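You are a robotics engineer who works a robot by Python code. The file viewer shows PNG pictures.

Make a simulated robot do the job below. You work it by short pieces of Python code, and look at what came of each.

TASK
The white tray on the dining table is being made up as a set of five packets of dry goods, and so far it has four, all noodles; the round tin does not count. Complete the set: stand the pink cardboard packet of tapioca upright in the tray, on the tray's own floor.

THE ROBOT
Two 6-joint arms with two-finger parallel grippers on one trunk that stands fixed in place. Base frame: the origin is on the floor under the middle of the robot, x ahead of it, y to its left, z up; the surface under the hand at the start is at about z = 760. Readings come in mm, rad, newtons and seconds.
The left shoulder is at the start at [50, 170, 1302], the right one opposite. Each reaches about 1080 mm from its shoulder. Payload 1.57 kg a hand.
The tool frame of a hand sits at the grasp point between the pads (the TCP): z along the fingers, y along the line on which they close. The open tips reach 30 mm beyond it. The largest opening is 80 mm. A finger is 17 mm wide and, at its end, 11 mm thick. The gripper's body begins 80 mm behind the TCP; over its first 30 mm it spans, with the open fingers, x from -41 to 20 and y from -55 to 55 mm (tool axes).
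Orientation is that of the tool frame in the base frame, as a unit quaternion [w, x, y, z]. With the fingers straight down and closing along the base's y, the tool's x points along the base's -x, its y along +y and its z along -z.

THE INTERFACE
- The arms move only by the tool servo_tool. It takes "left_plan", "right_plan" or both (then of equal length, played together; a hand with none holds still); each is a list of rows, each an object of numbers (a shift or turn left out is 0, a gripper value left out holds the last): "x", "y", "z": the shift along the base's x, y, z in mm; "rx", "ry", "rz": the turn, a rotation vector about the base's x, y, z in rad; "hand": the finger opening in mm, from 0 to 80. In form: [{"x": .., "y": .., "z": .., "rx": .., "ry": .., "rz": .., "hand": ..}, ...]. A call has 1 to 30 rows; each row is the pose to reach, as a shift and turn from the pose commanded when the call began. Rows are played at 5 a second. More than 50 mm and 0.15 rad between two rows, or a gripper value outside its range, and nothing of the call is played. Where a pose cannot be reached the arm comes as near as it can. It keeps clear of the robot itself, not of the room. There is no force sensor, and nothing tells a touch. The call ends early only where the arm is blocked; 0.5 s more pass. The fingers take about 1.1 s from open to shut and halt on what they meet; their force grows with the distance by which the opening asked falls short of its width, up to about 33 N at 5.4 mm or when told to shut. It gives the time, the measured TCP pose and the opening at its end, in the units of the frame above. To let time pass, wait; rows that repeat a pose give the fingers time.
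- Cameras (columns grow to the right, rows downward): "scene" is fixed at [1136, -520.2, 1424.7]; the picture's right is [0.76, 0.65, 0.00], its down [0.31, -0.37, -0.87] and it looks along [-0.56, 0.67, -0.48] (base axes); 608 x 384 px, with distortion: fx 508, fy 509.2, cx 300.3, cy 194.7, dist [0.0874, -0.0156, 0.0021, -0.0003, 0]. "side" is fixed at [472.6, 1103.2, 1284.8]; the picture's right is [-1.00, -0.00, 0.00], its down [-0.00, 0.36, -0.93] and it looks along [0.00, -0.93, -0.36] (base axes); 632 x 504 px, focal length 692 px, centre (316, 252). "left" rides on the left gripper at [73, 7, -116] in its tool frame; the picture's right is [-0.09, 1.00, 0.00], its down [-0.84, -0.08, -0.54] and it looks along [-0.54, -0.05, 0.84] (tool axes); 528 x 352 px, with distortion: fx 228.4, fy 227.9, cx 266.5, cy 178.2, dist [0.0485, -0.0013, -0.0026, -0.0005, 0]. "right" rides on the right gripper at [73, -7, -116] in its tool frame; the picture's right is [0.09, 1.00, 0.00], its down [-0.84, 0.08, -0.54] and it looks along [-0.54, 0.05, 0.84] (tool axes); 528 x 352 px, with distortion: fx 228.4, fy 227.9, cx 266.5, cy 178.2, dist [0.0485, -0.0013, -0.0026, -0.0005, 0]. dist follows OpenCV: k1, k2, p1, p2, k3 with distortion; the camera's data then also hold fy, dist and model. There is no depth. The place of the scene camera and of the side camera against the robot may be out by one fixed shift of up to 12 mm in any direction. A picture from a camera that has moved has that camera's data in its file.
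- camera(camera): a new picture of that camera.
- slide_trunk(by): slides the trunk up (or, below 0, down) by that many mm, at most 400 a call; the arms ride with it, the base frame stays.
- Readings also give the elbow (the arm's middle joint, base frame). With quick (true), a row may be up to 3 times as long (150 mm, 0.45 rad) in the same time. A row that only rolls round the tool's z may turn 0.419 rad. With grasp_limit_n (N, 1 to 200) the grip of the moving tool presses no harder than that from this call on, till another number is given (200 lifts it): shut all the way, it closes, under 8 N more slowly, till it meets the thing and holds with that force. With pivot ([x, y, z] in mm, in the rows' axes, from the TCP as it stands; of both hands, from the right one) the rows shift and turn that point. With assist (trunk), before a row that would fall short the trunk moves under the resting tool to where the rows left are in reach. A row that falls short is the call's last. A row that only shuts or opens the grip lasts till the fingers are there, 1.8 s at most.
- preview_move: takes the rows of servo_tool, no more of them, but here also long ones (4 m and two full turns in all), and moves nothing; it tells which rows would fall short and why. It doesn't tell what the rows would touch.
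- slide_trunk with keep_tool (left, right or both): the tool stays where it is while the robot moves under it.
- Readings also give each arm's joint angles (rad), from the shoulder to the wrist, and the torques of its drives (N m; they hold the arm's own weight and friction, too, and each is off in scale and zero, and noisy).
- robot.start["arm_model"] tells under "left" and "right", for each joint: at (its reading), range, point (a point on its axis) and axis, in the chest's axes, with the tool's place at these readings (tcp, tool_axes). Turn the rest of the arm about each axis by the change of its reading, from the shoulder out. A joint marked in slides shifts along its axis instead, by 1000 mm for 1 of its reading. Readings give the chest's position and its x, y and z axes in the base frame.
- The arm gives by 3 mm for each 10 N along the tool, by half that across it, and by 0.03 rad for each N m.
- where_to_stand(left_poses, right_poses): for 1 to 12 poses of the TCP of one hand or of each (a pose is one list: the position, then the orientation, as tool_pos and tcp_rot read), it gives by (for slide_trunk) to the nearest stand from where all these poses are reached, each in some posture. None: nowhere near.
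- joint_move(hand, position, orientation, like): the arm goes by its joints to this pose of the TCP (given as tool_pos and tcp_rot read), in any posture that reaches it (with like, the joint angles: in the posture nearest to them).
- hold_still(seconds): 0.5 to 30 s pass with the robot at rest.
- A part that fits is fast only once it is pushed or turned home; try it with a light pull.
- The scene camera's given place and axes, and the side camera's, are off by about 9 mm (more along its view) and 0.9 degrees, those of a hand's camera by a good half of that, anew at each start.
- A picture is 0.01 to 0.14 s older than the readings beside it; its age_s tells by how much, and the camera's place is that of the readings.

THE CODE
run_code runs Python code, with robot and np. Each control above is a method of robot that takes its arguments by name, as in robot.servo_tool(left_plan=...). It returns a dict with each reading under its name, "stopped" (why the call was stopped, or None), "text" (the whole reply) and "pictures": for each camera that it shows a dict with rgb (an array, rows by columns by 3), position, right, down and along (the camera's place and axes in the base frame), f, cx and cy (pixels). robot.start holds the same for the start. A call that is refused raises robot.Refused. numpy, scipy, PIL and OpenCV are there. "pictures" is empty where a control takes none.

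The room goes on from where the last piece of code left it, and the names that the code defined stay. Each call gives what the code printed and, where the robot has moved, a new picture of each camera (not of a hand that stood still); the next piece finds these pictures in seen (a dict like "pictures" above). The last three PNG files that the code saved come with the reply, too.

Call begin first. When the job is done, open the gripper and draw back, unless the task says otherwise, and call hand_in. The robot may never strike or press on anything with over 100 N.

Request:
begin()

```text
The code runs in /workdir/runs/start0.
time_s: 0.0
left_tool_pos: [300.7, 593.3, 1081.5]
left_tcp_rot: [0.0, 0.0, 1.0, 0.0]
left_gripper_width: 80.1
left_joint angles: [1.035, 0.0, 0.051, 0.042, 0.0, -1.571, -1.035]
left_joint torques: [0.1, 0.02, 0.14, 0.02, -0.03, 0.03, 0.03]
left_elbow: [248.6, 506.9, 1300.7]
right_tool_pos: [647.8, -123.0, 1080.4]
right_tcp_rot: [0.0, 0.0, 1.0, 0.0]
right_gripper_width: 79.8
right_joint angles: [-0.075, 0.0, 0.099, 0.101, 0.0, -1.571, 0.075]
right_joint torques: [0.17, -0.08, -0.25, 0.28, -0.01, 0.0, 0.02]
right_elbow: [551.7, -130.9, 1300.8]
trunk travel left (down, up): [-807.0, 163.0]
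chest position: [-0.2, 1.6, 1301.7]
chest axes: [[1.0, 0.0004, -0.0001], [-0.0004, 1.0, -0.0006], [0.0001, 0.0006, 1.0]]
at 0 s; pictures: scene, right, left, side
```

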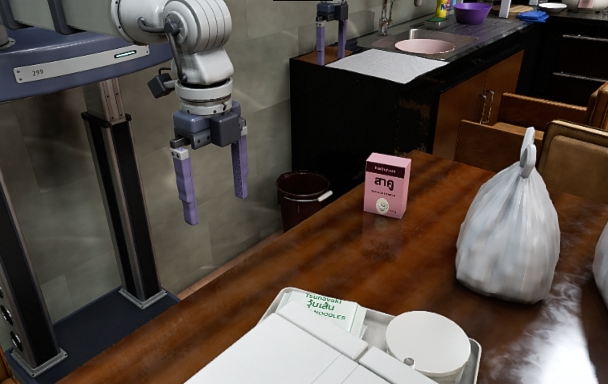

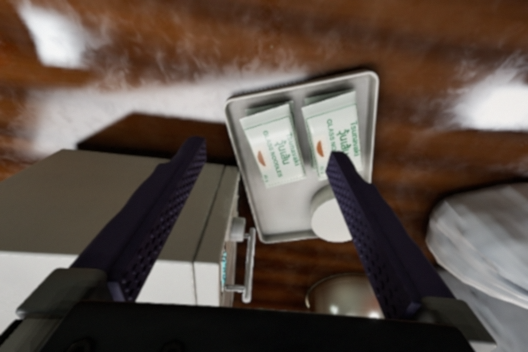

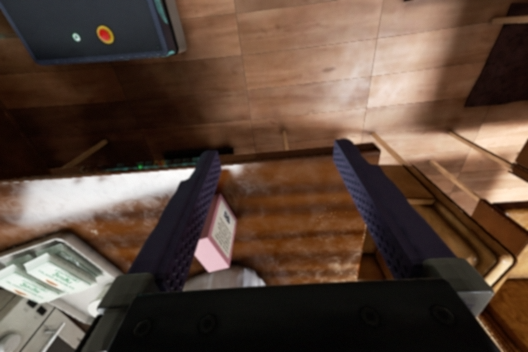

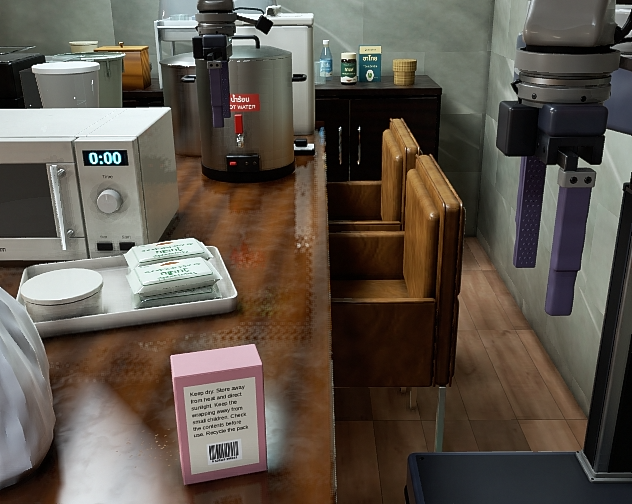

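```python
import cv2, json
from PIL import Image
S=robot.start
print(S.keys())
for k,v in S['pictures'].items():
    print(k,{a:(b if a!='rgb' else b.shape) for a,b in v.items()})
print(json.dumps(S['arm_model'],default=str))
def up(p,name,s=2,box=None):
    im=Image.fromarray(p['rgb'])
    if box: im=im.crop(box)
    im=im.resize((int(im.width*s),int(im.height*s)),Image.BICUBIC); im.save(name)
P0=S['pictures']
up(P0['scene'],'a.png',2.5);up(P0['side'],'b.png',2.5);up(P0['right'],'c.png',3)
```

```text
dict_keys(['stopped', 'text', 'time_s', 'left_tool_pos', 'left_tcp_rot', 'left_gripper_width', 'left_joint angles', 'left_joint torques', 'left_elbow', 'right_tool_pos', 'right_tcp_rot', 'right_gripper_width', 'right_joint angles', 'right_joint torques', 'right_elbow', 'trunk travel left (down, up)', 'chest position', 'chest axes', 'pictures', 'arm_model'])
scene {'position': array([1136. , -520.2, 1424.7]), 'right': array([0.7641, 0.6451, 0.    ]), 'down': array([ 0.3126, -0.3702, -0.8748]), 'along': array([-0.5643,  0.6684, -0.4845]), 'f': 508.0, 'cx': 300.3, 'cy': 194.7, 'fy': 509.2, 'dist': array([ 0.0874, -0.0156,  0.0021, -0.0003,  0.    ]), 'model': 'radial', 'age_s': 0.092, 'rgb': (384, 608, 3)}
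right {'position': array([ 575.4, -130.1, 1197. ]), 'right': array([-0.0937,  0.9956, -0.0014]), 'down': array([0.8364, 0.0794, 0.5423]), 'along': array([ 0.54  ,  0.0496, -0.8402]), 'f': 228.4, 'cx': 266.5, 'cy': 178.2, 'fy': 227.9, 'dist': array([ 0.0485, -0.0013, -0.0026, -0.0005,  0.    ]), 'model': 'radial', 'age_s': 0.049, 'rgb': (352, 528, 3)}
left {'position': array([ 228.8,  599.9, 1195.8]), 'right': array([ 9.260e-02,  9.957e-01, -4.000e-04]), 'down': array([ 0.8376, -0.0777,  0.5406]), 'along': array([ 0.5383, -0.0505, -0.8412]), 'f': 228.4, 'cx': 266.5, 'cy': 178.2, 'fy': 227.9, 'dist': array([ 0.0485, -0.0013, -0.0026, -0.0005,  0.    ]), 'model': 'radial', 'age_s': 0.026, 'rgb': (352, 528, 3)}
side {'position': array([ 472.6, 1103.2, 1284.8]), 'right': array([-1.    , -0.0029,  0.    ]), 'down': array([-0.0011,  0.3641, -0.9314]), 'along': array([ 0.0027, -0.9314, -0.3641]), 'f': 692.4, 'cx': 316.0, 'cy': 252.0, 'age_s': 0.094, 'rgb': (504, 632, 3)}
{"left": {"at": [1.03568, 0.0, 0.05009, 0.04119, 0.0, -1.57097, -1.03568], "range": [[-1.8675, 1.8675], [0.0, 0.0], [0.0, 0.24435], [0.0, 0.24435], [-2.86234, 2.86234], [-2.00713, 2.00713], [-3.00197, 3.00197]], "point": [[49.9, 169.2, -109.2], [49.8, 169.2, 0.8], [218.2, 453.2, 1.0], [249.4, 505.9, 1.0], [249.4, 505.9, 1.0], [300.4, 591.9, 1.1], [300.4, 591.9, -63.9]], "axis": [[-0.0001, -0.0006, 1.0], [0.0, 0.0, 0.0], [0.51, 0.8602, 0.0006], [0.51, 0.8602, 0.0006], [-0.51, -0.8602, -0.0006], [0.8602, -0.51, -0.0003], [0.0, -0.0006, 1.0]], "slides": [false, false, true, true, false, false, false], "tcp": [300.5, 592.0, -218.9], "tool_axes": [[-1.0, 0.0, 0.0], [0.0, 1.0, 0.0006], [0.0, 0.0006, -1.0]]}, "right": {"at": [-0.07575, 0.0, 0.09861, 0.1014, 0.0, -1.57062, 0.07522], "range": [[-1.8675, 1.8675], [0.0, 0.0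], [0.0, 0.24435], [0.0, 0.24435], [-2.86234, 2.86234], [-2.00713, 2.00713], [-3.00197, 3.00197]], "point": [[49.9, -170.8, -109.4], [49.8, -170.8, 0.6], [427.4, -142.2, 0.6], [548.5, -133.0, 0.7], [548.5, -133.0, 0.7], [648.2, -125.4, 0.7], [648.2, -125.3, -64.3]], "axis": [[0.0001, 0.0006, -1.0], [0.0, 0.0, 0.0], [0.9971, 0.0757, 0.0002], [0.9971, 0.0757, 0.0002], [0.9971, 0.0757, 0.0002], [0.0757, -0.9971, -0.0007], [0.0002, 0.0007, -1.0]], "slides": [false, false, true, true, false, false, false], "tcp": [648.3, -125.2, -219.3], "tool_axes": [[-1.0, -0.0005, -0.0002], [-0.0005, 1.0, 0.0007], [0.0002, 0.0007, -1.0]]}}
at 0 s; pictures: a.png, b.png, c.png
```

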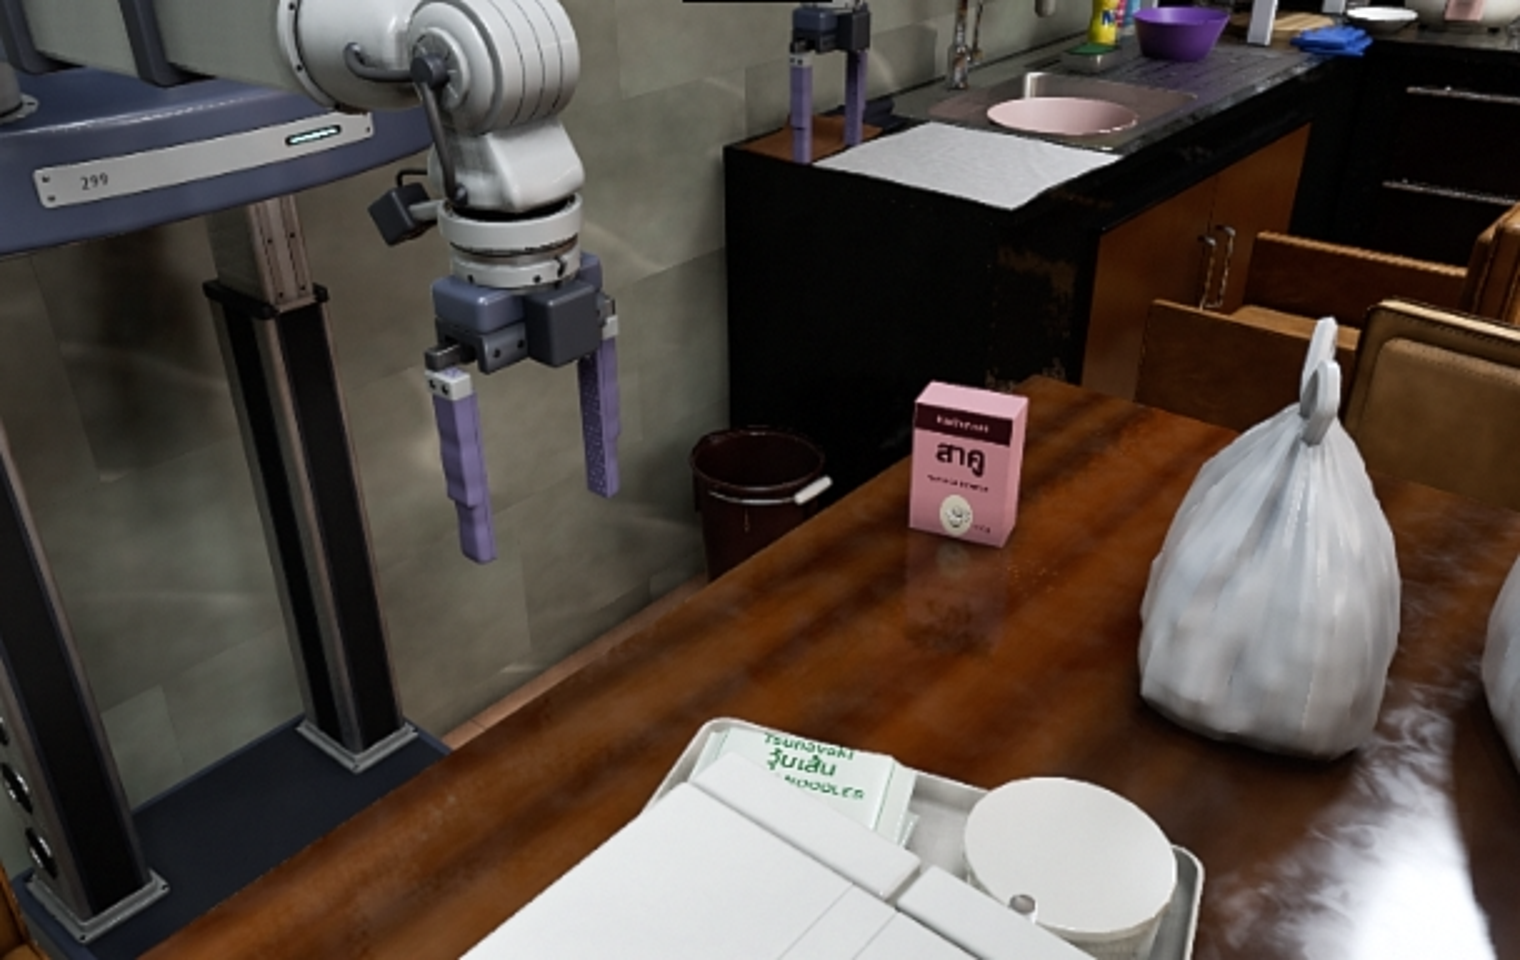

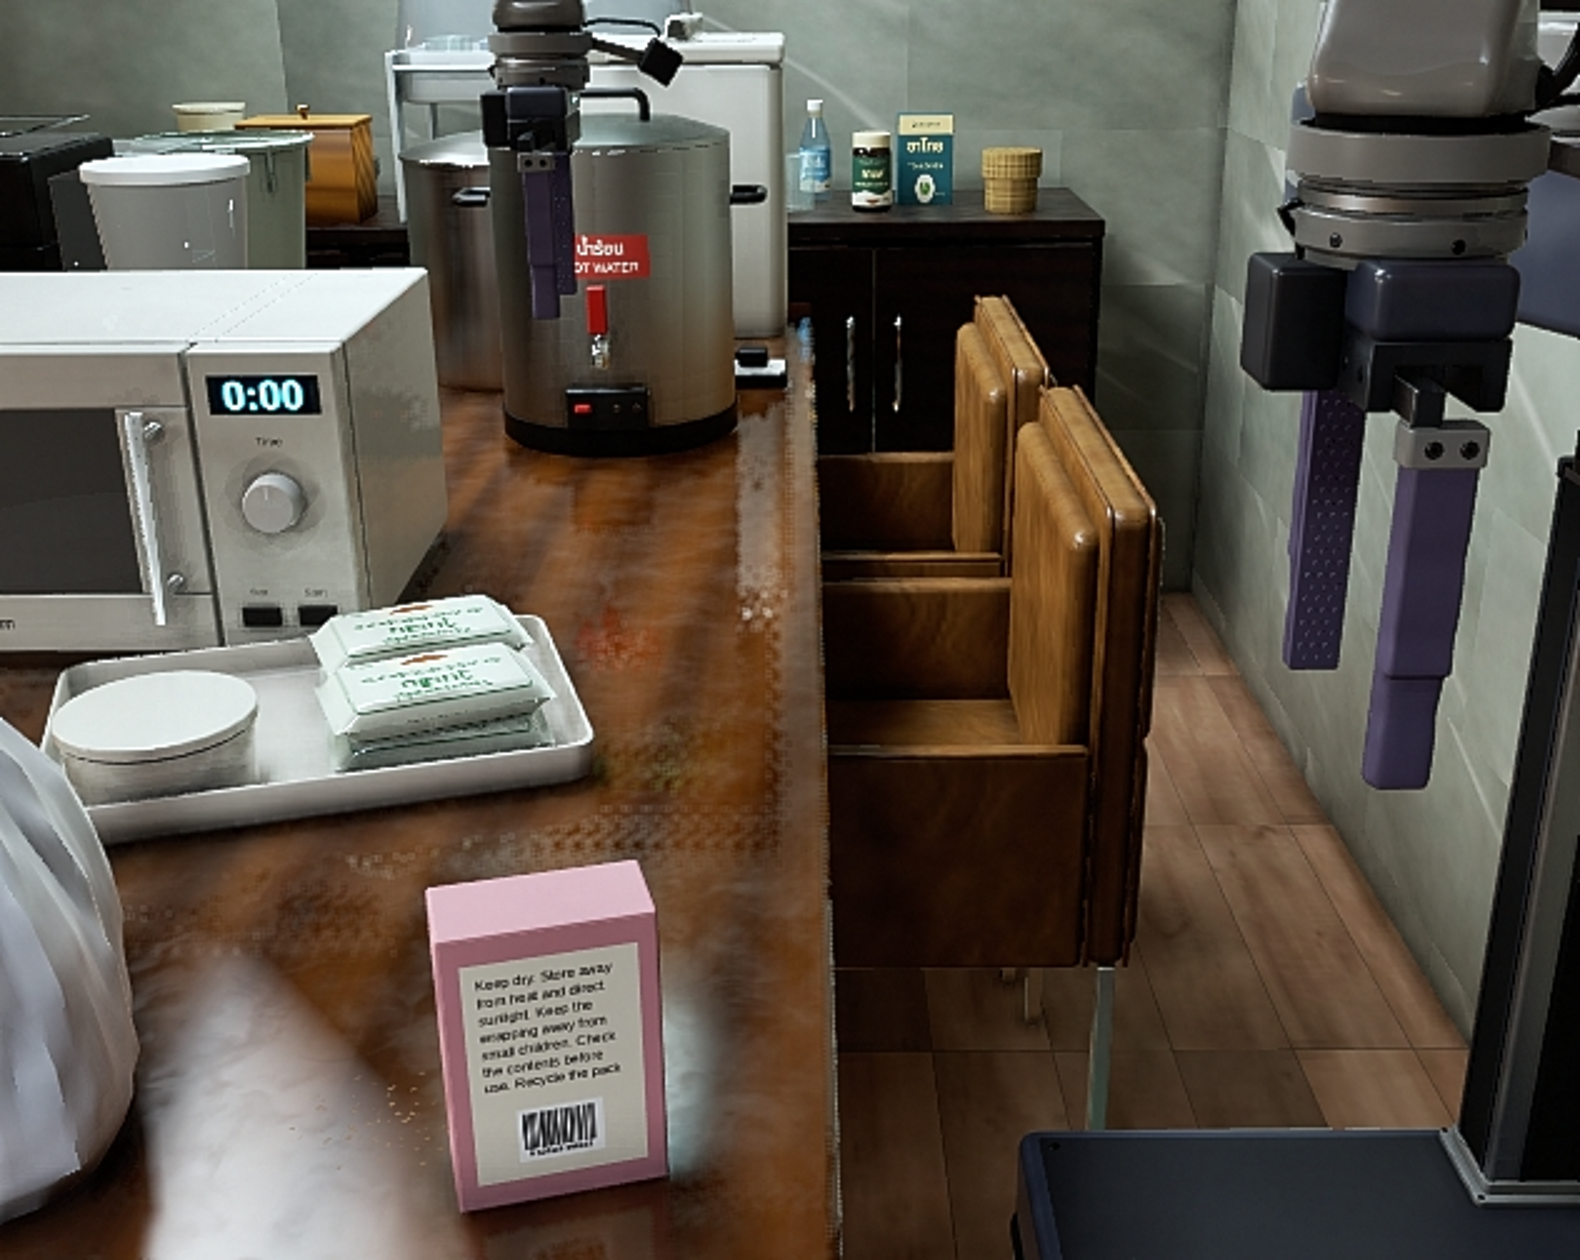

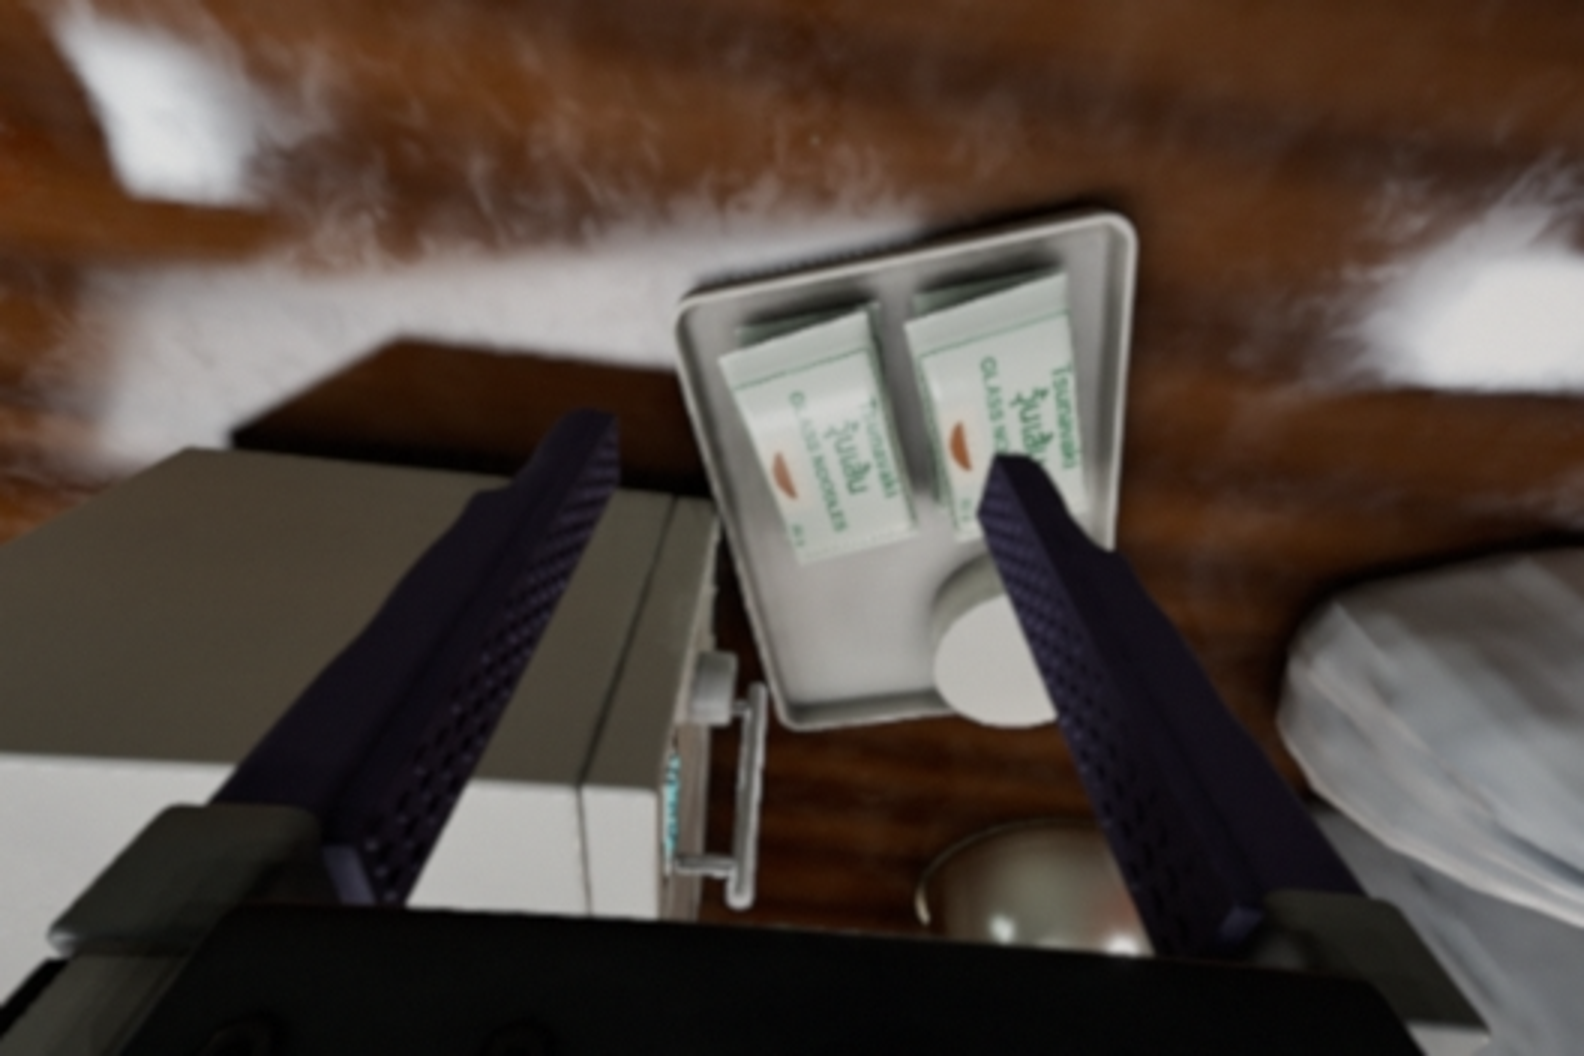

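```python
from scipy.spatial.transform import Rotation as Rot
from scipy.optimize import least_squares
np.set_printoptions(precision=1,suppress=True)
def KD(p):
    K=np.array([[p['f'],0,p['cx']],[0,p.get('fy',p['f']),p['cy']],[0,0,1.]])
    return K,np.array(p.get('dist',np.zeros(5)),float)
def RR(p):
    M=np.array([p['right'],p['down'],p['along']]);U,s,Vt=np.linalg.svd(M);return U@Vt
def ray(p,uv):
    K,D=KD(p)
    n=cv2.undistortPoints(np.array([[uv]],float),K,D)[0,0]
    d=RR(p).T@np.array([n[0],n[1],1]);return np.array(p['position'],float),d/np.linalg.norm(d)
def onz(p,uv,z):
    o,d=ray(p,uv);return o+d*(z-o[2])/d[2]
def proj(p,X):
    K,D=KD(p);X=np.atleast_2d(np.array(X,float))
    c=(X-p['position'])@RR(p).T
    return cv2.projectPoints(c,np.zeros(3),np.zeros(3),K,D)[0][:,0]
def tri(*obs):
    A=np.zeros((3,3));b=np.zeros(3);rs=[]
    for p,uv in obs:
        o,d=ray(p,uv);M=np.eye(3)-np.outer(d,d);A+=M;b+=M@o;rs.append((o,M))
    X=np.linalg.solve(A,b)
    return X,[round(float(np.linalg.norm(M@(X-o))),1) for o,M in rs]
def u(x,y,s=2.5,o=(0,0)): return ((x+.5)/s-.5+o[0],(y+.5)/s-.5+o[1])
sc,sd,rt,lf=P0['scene'],P0['side'],P0['right'],P0['left']
# packet top corners
for n,a,b in [('-x,-y',(915,402),(638,860)),('+x,-y',(1013,420),(426,888)),('+x,+y',(1028,397),(434,943)),('-x,+y',(931,381),(655,910))]:
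    print(n,tri((sc,u(*a)),(sd,u(*b))))
print('bottom', tri((sc,u(1016,523)),(sd,u(463,1212))))
for q in [(909,527),(1002,547)]: print(onz(sc,u(*q),760))
for q in [(463,1212),(667,1176)]: print(onz(sd,u(*q),760))
print('tray')
print(tri((rt,u(1125,218,3)),(sd,u(590,742)),(sc,u(718,718))))
print(tri((rt,u(683,302,3)),(sd,u(540,616))))
print(tri((rt,u(790,727,3)),(sd,u(65,668))))
print('microwave corner',tri((rt,u(660,790,3)),(sd,u(335,350))))
print('bag top',onz(sc,u(1325,320),1000),onz(sc,u(1240,750),760))
up(lf,'a.png',3)
```

```text
-x,-y (array([543.6, 422. , 908.1]), [1.1, 1.1])
+x,-y (array([634. , 447.2, 908. ]), [1.8, 1.8])
+x,+y (array([621.2, 496. , 910.4]), [2.2, 2.2])
-x,+y (array([531.9, 468.3, 910.2]), [0.4, 0.4])
bottom (array([621.9, 494.3, 772.8]), [4.9, 4.9])
[538.3 437.2 760. ]
[630.2 464.5 760. ]
[621.2 476.3 760. ]
[531.5 451.5 760. ]
tray
(array([615.8,  50. , 793.1]), [4.6, 5.5, 4.4])
(array([ 679.7, -187.9,  793.2]), [3.2, 3.2])
(array([1025.5,  -96.9,  789.4]), [5.9, 5.9])
microwave corner (array([ 815.9, -164.6, 1015.1]), [4.0, 4.0])
bag top [ 831.9  628.  1000. ] [923.3 321.3 760. ]
at 0 s; pictures: a.png
```

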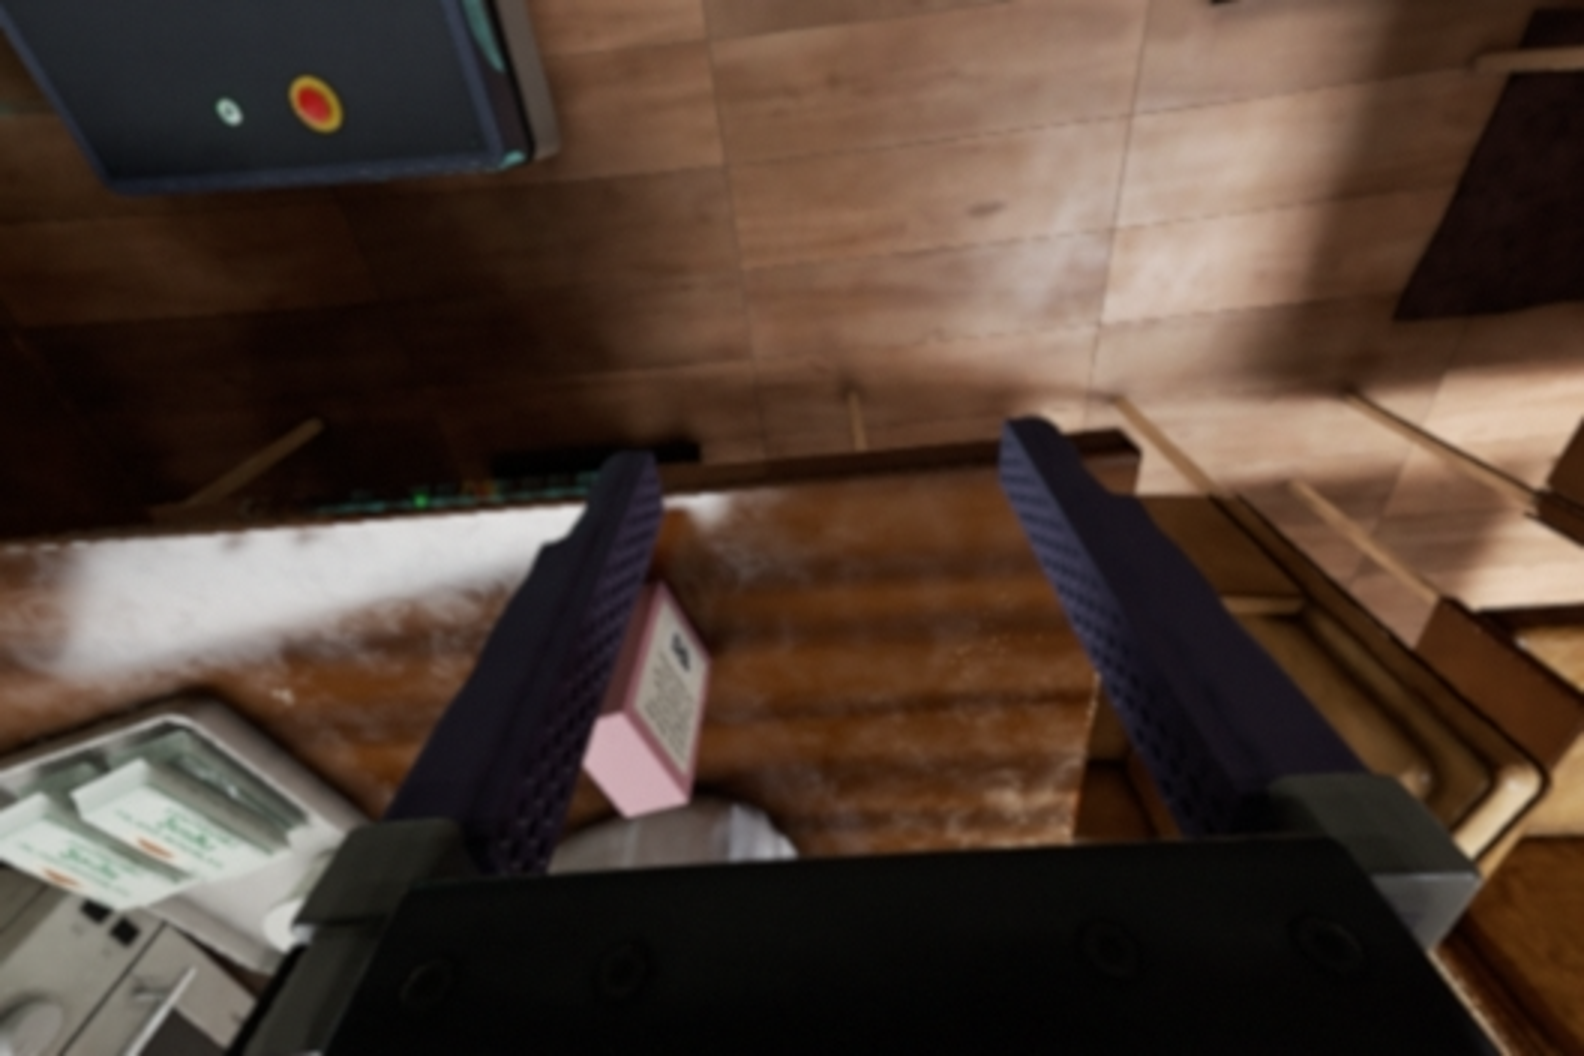

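```python
def rd(r):
    print(r['stopped'],'t',r['time_s'],'L',r['left_tool_pos'],r['left_tcp_rot'],r['left_gripper_width'],'R',r['right_tool_pos'],r['right_tcp_rot'],r['right_gripper_width'],'chest',r['chest position'])
    global last; last=r; return r
def rows(d=(0,0,0),rv=(0,0,0),hand=None,step=25,astep=0.08,n=None):
    d=np.array(d,float);rv=np.array(rv,float)
    if n is None: n=int(max(1,np.ceil(np.linalg.norm(d)/step),np.ceil(np.linalg.norm(rv)/astep)))
    out=[]
    for i in range(1,n+1):
        s=i/n
        r=dict(x=d[0]*s,y=d[1]*s,z=d[2]*s,rx=rv[0]*s,ry=rv[1]*s,rz=rv[2]*s)
        r={k:float(v) for k,v in r.items()}
        if hand is not None:r['hand']=hand
        out.append(r)
    return out
r=rd(robot.slide_trunk(by=40))
print(robot.preview_move(right_plan=rows((150,100,0)))['text'])
r=rd(robot.servo_tool(right_plan=rows((150,100,0))))
print(r['text'])
```

```text
None t 0.9 L [302.1, 593.3, 1121.8] [0.0, 0.0, 1.0, 0.0] 80.1 R [647.3, -123.6, 1121.6] [0.0, 0.0, 1.0, -0.001] 79.8 chest [0.9, 1.4, 1342.5]
every row is in reach
None t 3.7 L [301.0, 593.8, 1119.7] [0.0, 0.0, 1.0, 0.0] 80.1 R [796.5, -24.9, 1120.9] [0.0, 0.0, 1.0, -0.001] 79.8 chest [-0.6, 2.0, 1340.6]
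time_s: 3.7
left_tool_pos: [301.0, 593.8, 1119.7]
left_tcp_rot: [0.0, 0.0, 1.0, 0.0]
left_gripper_width: 80.1
left_joint angles: [1.037, 0.0, 0.051, 0.042, 0.0, -1.571, -1.035]
left_joint torques: [0.11, 0.03, 0.22, 0.02, -0.02, 0.0, 0.02]
left_elbow: [250.0, 508.0, 1344.7]
right_tool_pos: [796.5, -24.9, 1120.9]
right_tcp_rot: [0.0, 0.0, 1.0, -0.001]
right_gripper_width: 79.8
right_joint angles: [-0.19, 0.0, 0.18, 0.182, 0.0, -1.571, 0.19]
right_joint torques: [0.32, -0.05, 0.09, -0.34, -0.01, 0.02, 0.01]
right_elbow: [699.7, -45.9, 1342.1]
right joints allow a turn about the tool's z of: [2.793, -3.142]
trunk travel left (down, up): [-847.0, 123.0]
chest position: [-0.6, 2.0, 1340.6]
chest axes: [[1.0, 0.0, -0.0003], [0.0, 1.0, -0.0007], [0.0003, 0.0007, 1.0]]
at 4 s; pictures: scene, right, left, side
```

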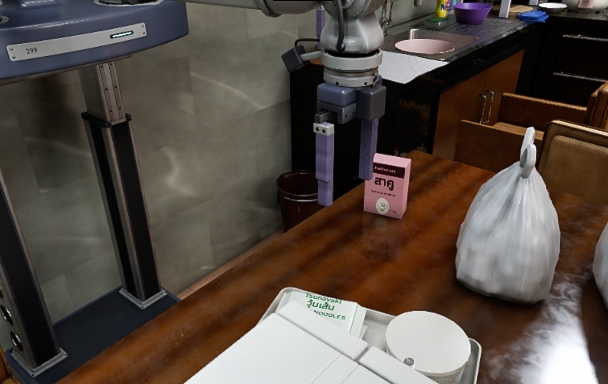

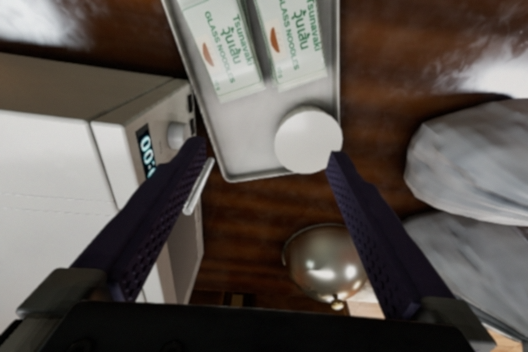

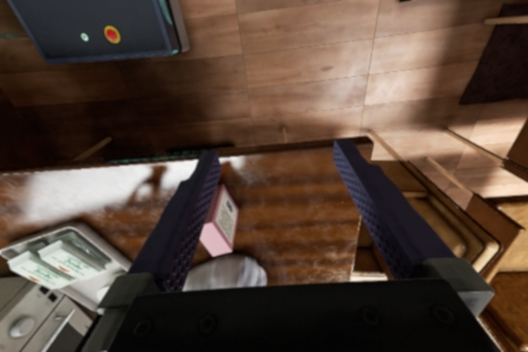

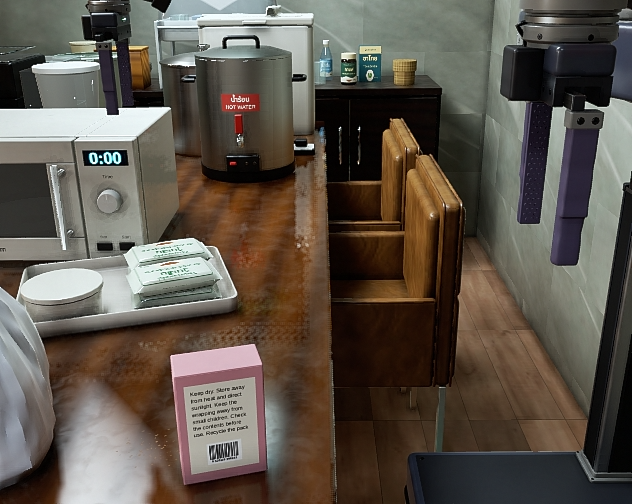

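```python
P1=dict(seen)
r=rd(robot.servo_tool(right_plan=rows((110,-10,0))))
P2={'right':robot.camera(camera='right')['pictures']['right']}
up(P1['right'],'a.png',5,(130,0,400,260))
up(P2['right'],'b.png',5,(130,0,400,260))
```

```text
None t 5.4 L [301.3, 593.7, 1119.7] [0.0, 0.0, 1.0, 0.0] 80.1 R [907.9, -34.0, 1120.0] [0.0, 0.0, 1.0, -0.001] 79.8 chest [-0.3, 2.0, 1340.6]
at 5 s; pictures: scene, right, side, a.png, b.png
```

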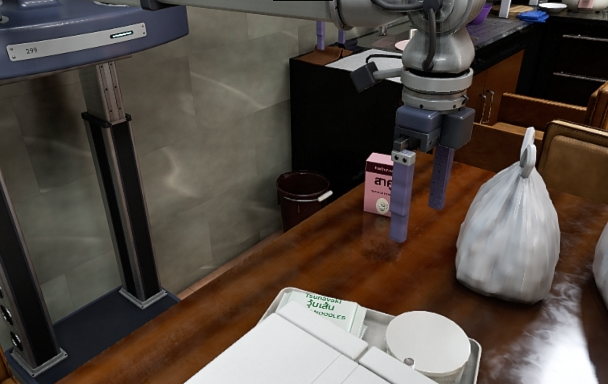

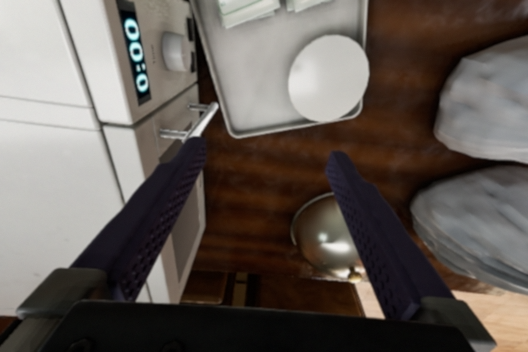

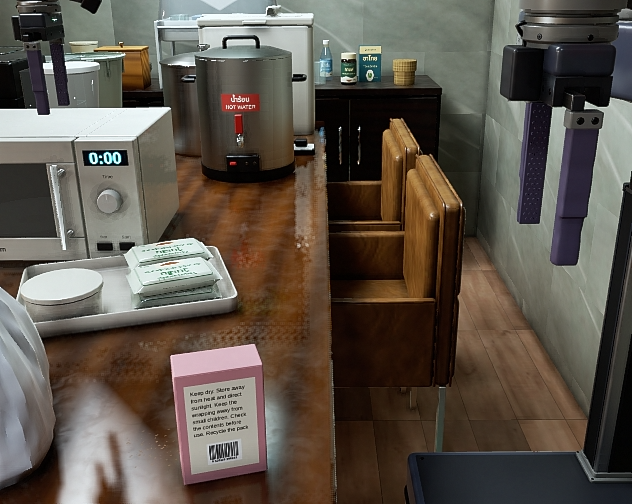

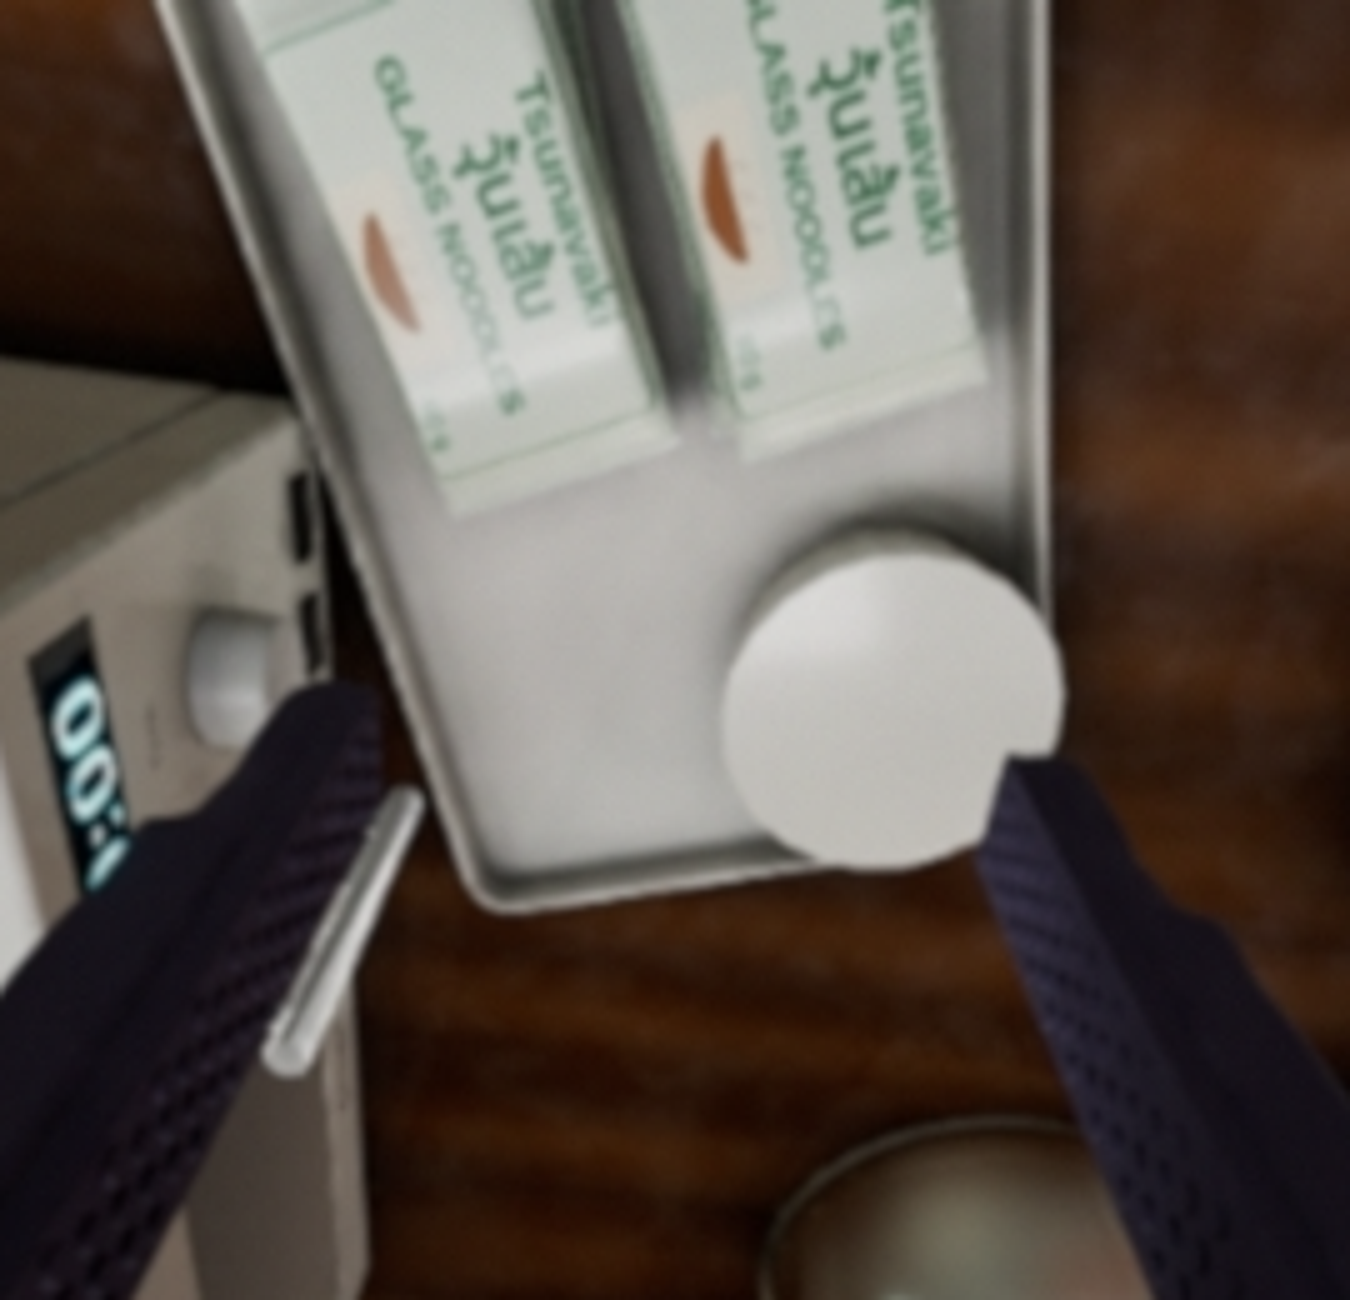

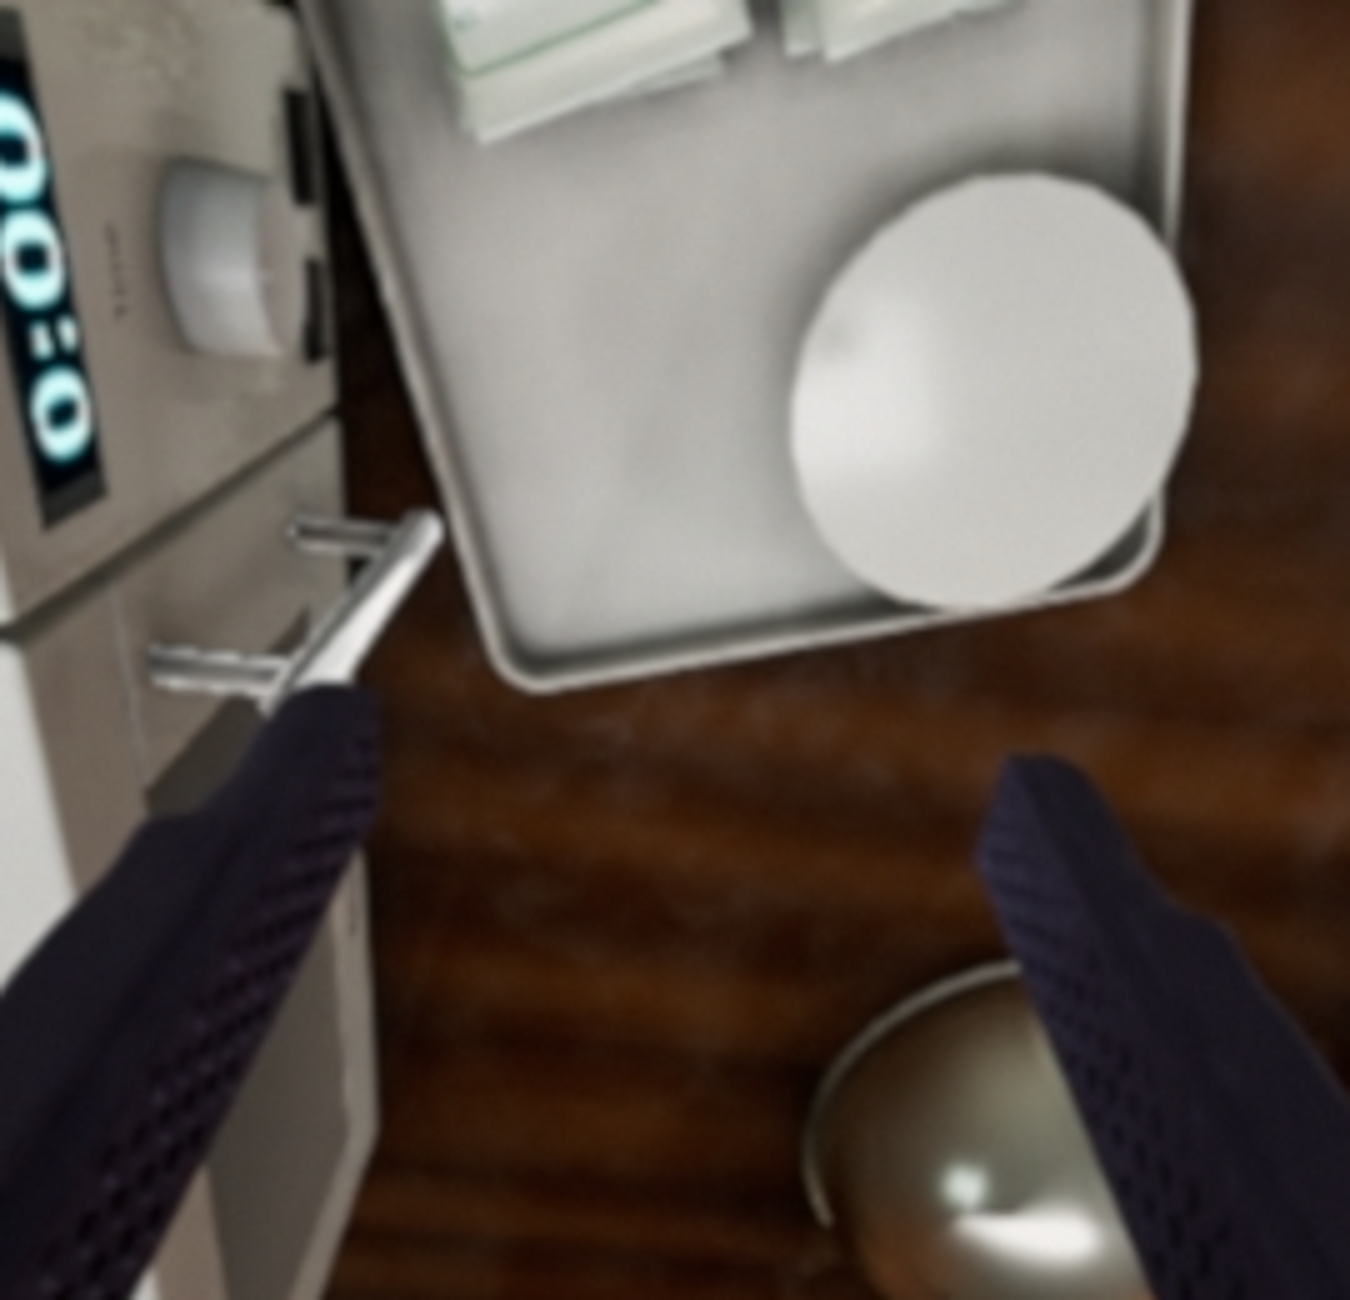

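```python
A,B=P1['right'],P2['right']
def v(x,y):return u(x,y,5,(130,0))
print('tray far corner',tri((A,v(492,905)),(B,v(520,686)),(rt,u(790,727,3))))
print('noodle1 corner a',tri((A,v(455,518)),(B,v(478,143)),(rt,u(803,563,3))))
print('noodle1 corner b',tri((A,v(680,440)),(B,v(750,35)),(rt,u(915,533,3))))
print('noodle2 corner a',tri((A,v(745,463)),(B,v(828,62))))
print('handle bottom',tri((A,v(410,795)),(B,v(428,520))))
print('handle top',tri((A,v(288,1058)),(rt,u(740,898,3))),tri((A,v(288,1058)),(sd,u(133,413))))
print('tin centre',tri((A,v(893,712)),(B,v(993,390))),tri((B,v(993,390)),(sd,u(155,713))),tri((B,v(993,390)),(sc,u(1070,857))))
for z in (815,):
  for q in [(790,420),(820,310),(900,213),(1020,172),(1197,360),(960,608),(830,545)]: print('tin',onz(B,v(*q),z))
for q in [(310,10),(400,330),(500,660),(545,685),(900,622),(1120,582),(1157,520),(1182,10)]: print('rim',onz(B,v(*q),788))
for q in [(375,180),(530,640),(850,585)]: print('floor',onz(B,v(*q),764))
print('knob',tri((B,v(285,265)),(sd,u(270,505))))
print('mw top',tri((B,v(15,635)),(sd,u(187,350))))
```

```text
tray far corner (array([1023.7,  -94.2,  796.8]), [1.6, 1.8, 3.4])
noodle1 corner a (array([ 842.2, -103.8,  816.6]), [1.1, 0.9, 0.3])
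noodle1 corner b (array([810. , -27.8, 815.1]), [2.7, 2.3, 4.9])
noodle2 corner a (array([813.2,  -2.7, 822.3]), [0.4, 0.4])
handle bottom (array([ 951.2, -121.4,  828.1]), [0.2, 0.2])
handle top (array([ 959.3, -127.4,  980.1]), [1.2, 1.2]) (array([ 958.1, -127.6,  975.4]), [3.3, 3.3])
tin centre (array([890. ,  60.6, 844.9]), [0.7, 0.7]) (array([893. ,  66.1, 820.9]), [0.2, 0.2]) (array([897.5,  69.6, 820.3]), [5.1, 5.1])
tin [909.3   0.8 815. ]
tin [875.6   5.7 815. ]
tin [847.2  26.2 815. ]
tin [833.9  60.6 815. ]
tin [879.8 132.5 815. ]
tin [968.6  73.9 815. ]
tin [949.8  21.5 815. ]
rim [ 814.8 -159.1  788. ]
rim [ 898.5 -136.7  788. ]
rim [1016.1 -101.9  788. ]
rim [1025.3  -83.2  788. ]
rim [984.9  58.7 788. ]
rim [961.6 141.3 788. ]
rim [937.3 147.9 788. ]
rim [790.6 105.2 788. ]
floor [ 856.7 -147.8  764. ]
floor [1015.6  -92.3  764. ]
floor [979.2  40.2 764. ]
knob (array([ 869.5, -142.1,  898.9]), [1.7, 1.7])
mw top (array([ 927.8, -169.2, 1011.3]), [2.9, 2.9])
at 5 s; pictures: none, as the robot has not moved
```

```python
def Q(yaw):
    R=Rot.from_euler('z',yaw)*Rot.from_quat([0,1,0,0])
    q=R.as_quat();return [float(q[3]),float(q[0]),float(q[1]),float(q[2])]
yw=np.radians(15.5)
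print(robot.where_to_stand(right_poses=[[583,458,885]+Q(yw),[912,-48,888]+Q(yw)])['text'])
r=rd(robot.servo_tool(right_plan=rows((-280,60,0),(0,0,yw))))
pl=rows((-70,425,0))
print(robot.preview_move(right_plan=pl)['text'])
```

```text
by: None
None t 8.4 L [300.9, 593.8, 1119.7] [0.0, 0.0, 1.0, 0.0] 80.1 R [627.8, 25.8, 1120.7] [0.002, -0.133, 0.991, -0.001] 79.8 chest [-0.7, 2.1, 1340.6]
right hand would fall short: row 16 (row 16: the arm can't take that pose from this posture; short by 12.0 mm and 0.0 rad; no clear posture reaches the last pose from here; with assist the robot looks for a place from which the rows are in reach)
at 8 s; pictures: scene, right, side
```

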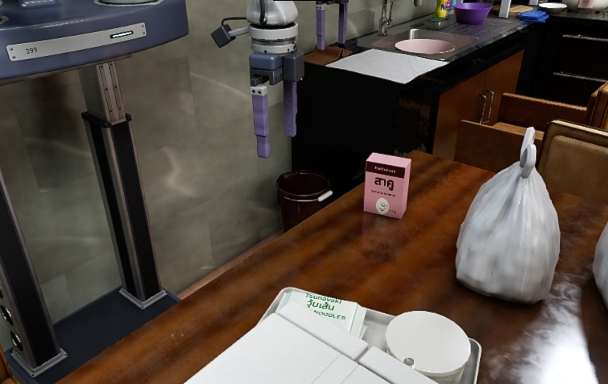

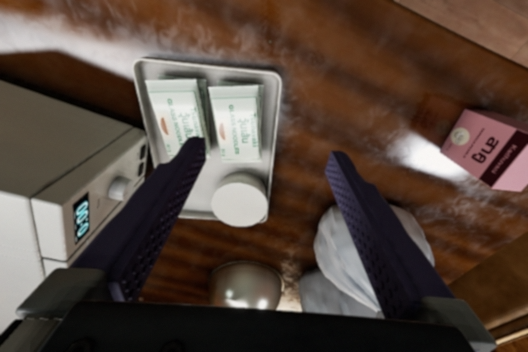

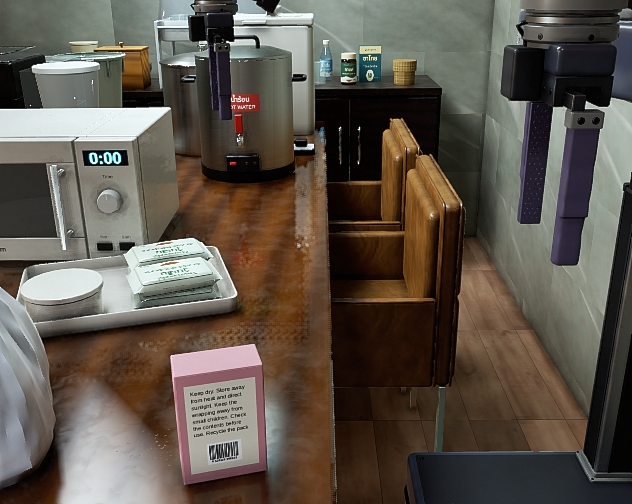

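```python
for nm,p in [('pick',[583,458,885]),('place',[912,-48,888]),('place2',[895,-50,888])]:
    print(nm,'R',robot.where_to_stand(right_poses=[p+Q(yw)])['text'],'L',robot.where_to_stand(left_poses=[p+Q(yw)])['text'])
print(robot.where_to_stand(right_poses=[[583,458,885]+Q(yw)],left_poses=[[50,650,885]+Q(0)])['text'])
pl=rows((-45,432,0),n=18)
print(robot.preview_move(right_plan=pl,left_plan=rows((-220,50,0),n=18))['text'])
print(robot.preview_move(right_plan=pl)['text'])
print(robot.preview_move(left_plan=rows((282,-136,0),(0,0,yw)))['text'])
print(robot.preview_move(right_plan=rows((0,0,-200)))['text'])
```

```text
pick R by: None L by: None
place R by: None L by: None
place2 R by: None L by: None
by: None
right hand would fall short: row 16 (row 16: the arm can't take that pose from this posture; short by 12.0 mm and 0.0 rad; no clear posture reaches the last pose from here; with assist the robot looks for a place from which the rows are in reach)
right hand would fall short: row 16 (row 16: the arm can't take that pose from this posture; short by 12.0 mm and 0.0 rad; no clear posture reaches the last pose from here; with assist the robot looks for a place from which the rows are in reach)
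every row is in reach
right hand would fall short: row 1, 2, 3, 4, 5, 6, 7, 8 (row 1: the arm can't take that pose from this posture; short by 23.0 mm and 0.0 rad; no clear posture reaches the last pose from here; with assist the robot looks for a place from which the rows are in reach)
at 8 s; pictures: scene, side
```

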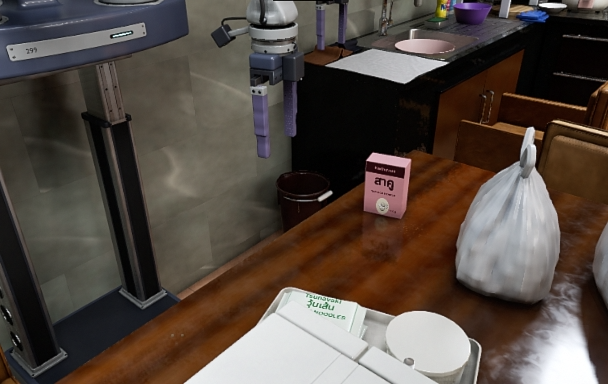

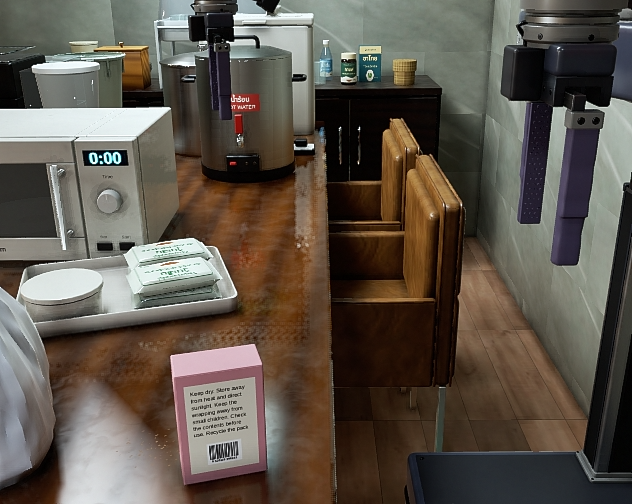

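```python
P3=dict(seen)
r=rd(robot.servo_tool(right_plan=rows((-148,-256,0),(0,0,-yw),n=14),left_plan=rows((250,-144,0),(0,0,yw),n=14)))
L=np.array(r['left_tool_pos'])
for tgt in [(892,-55),(905,-52),(915,-50)]:
    d=np.array([tgt[0]-L[0],tgt[1]-L[1],0])
    print(tgt,robot.preview_move(left_plan=rows(d,n=20))['text'])
P4={k:robot.camera(camera=k)['pictures'][k] for k in ['left']}
up(P4['left'],'a.png',5,(130,0,400,260))
```

```text
None t 11.3 L [461.5, 500.8, 1120.7] [-0.001, -0.086, 0.996, 0.0] 80.1 R [544.0, -121.6, 1120.7] [0.0, -0.057, 0.998, 0.0] 79.8 chest [-0.8, 1.7, 1341.0]
(892, -55) every row is in reach
(905, -52) left hand would fall short: row 20 (row 20: joint 2, 3 at its end (1 is at the shoulder); short by 13.0 mm and 0.0 rad; no clear posture reaches the last pose from here; with assist the robot looks for a place from which the rows are in reach)
(915, -50) left hand would fall short: row 20 (row 20: joint 2, 3 at its end (1 is at the shoulder); short by 24.0 mm and 0.0 rad; no clear posture reaches the last pose from here; with assist the robot looks for a place from which the rows are in reach)
at 11 s; pictures: scene, right, left, side, a.png
```

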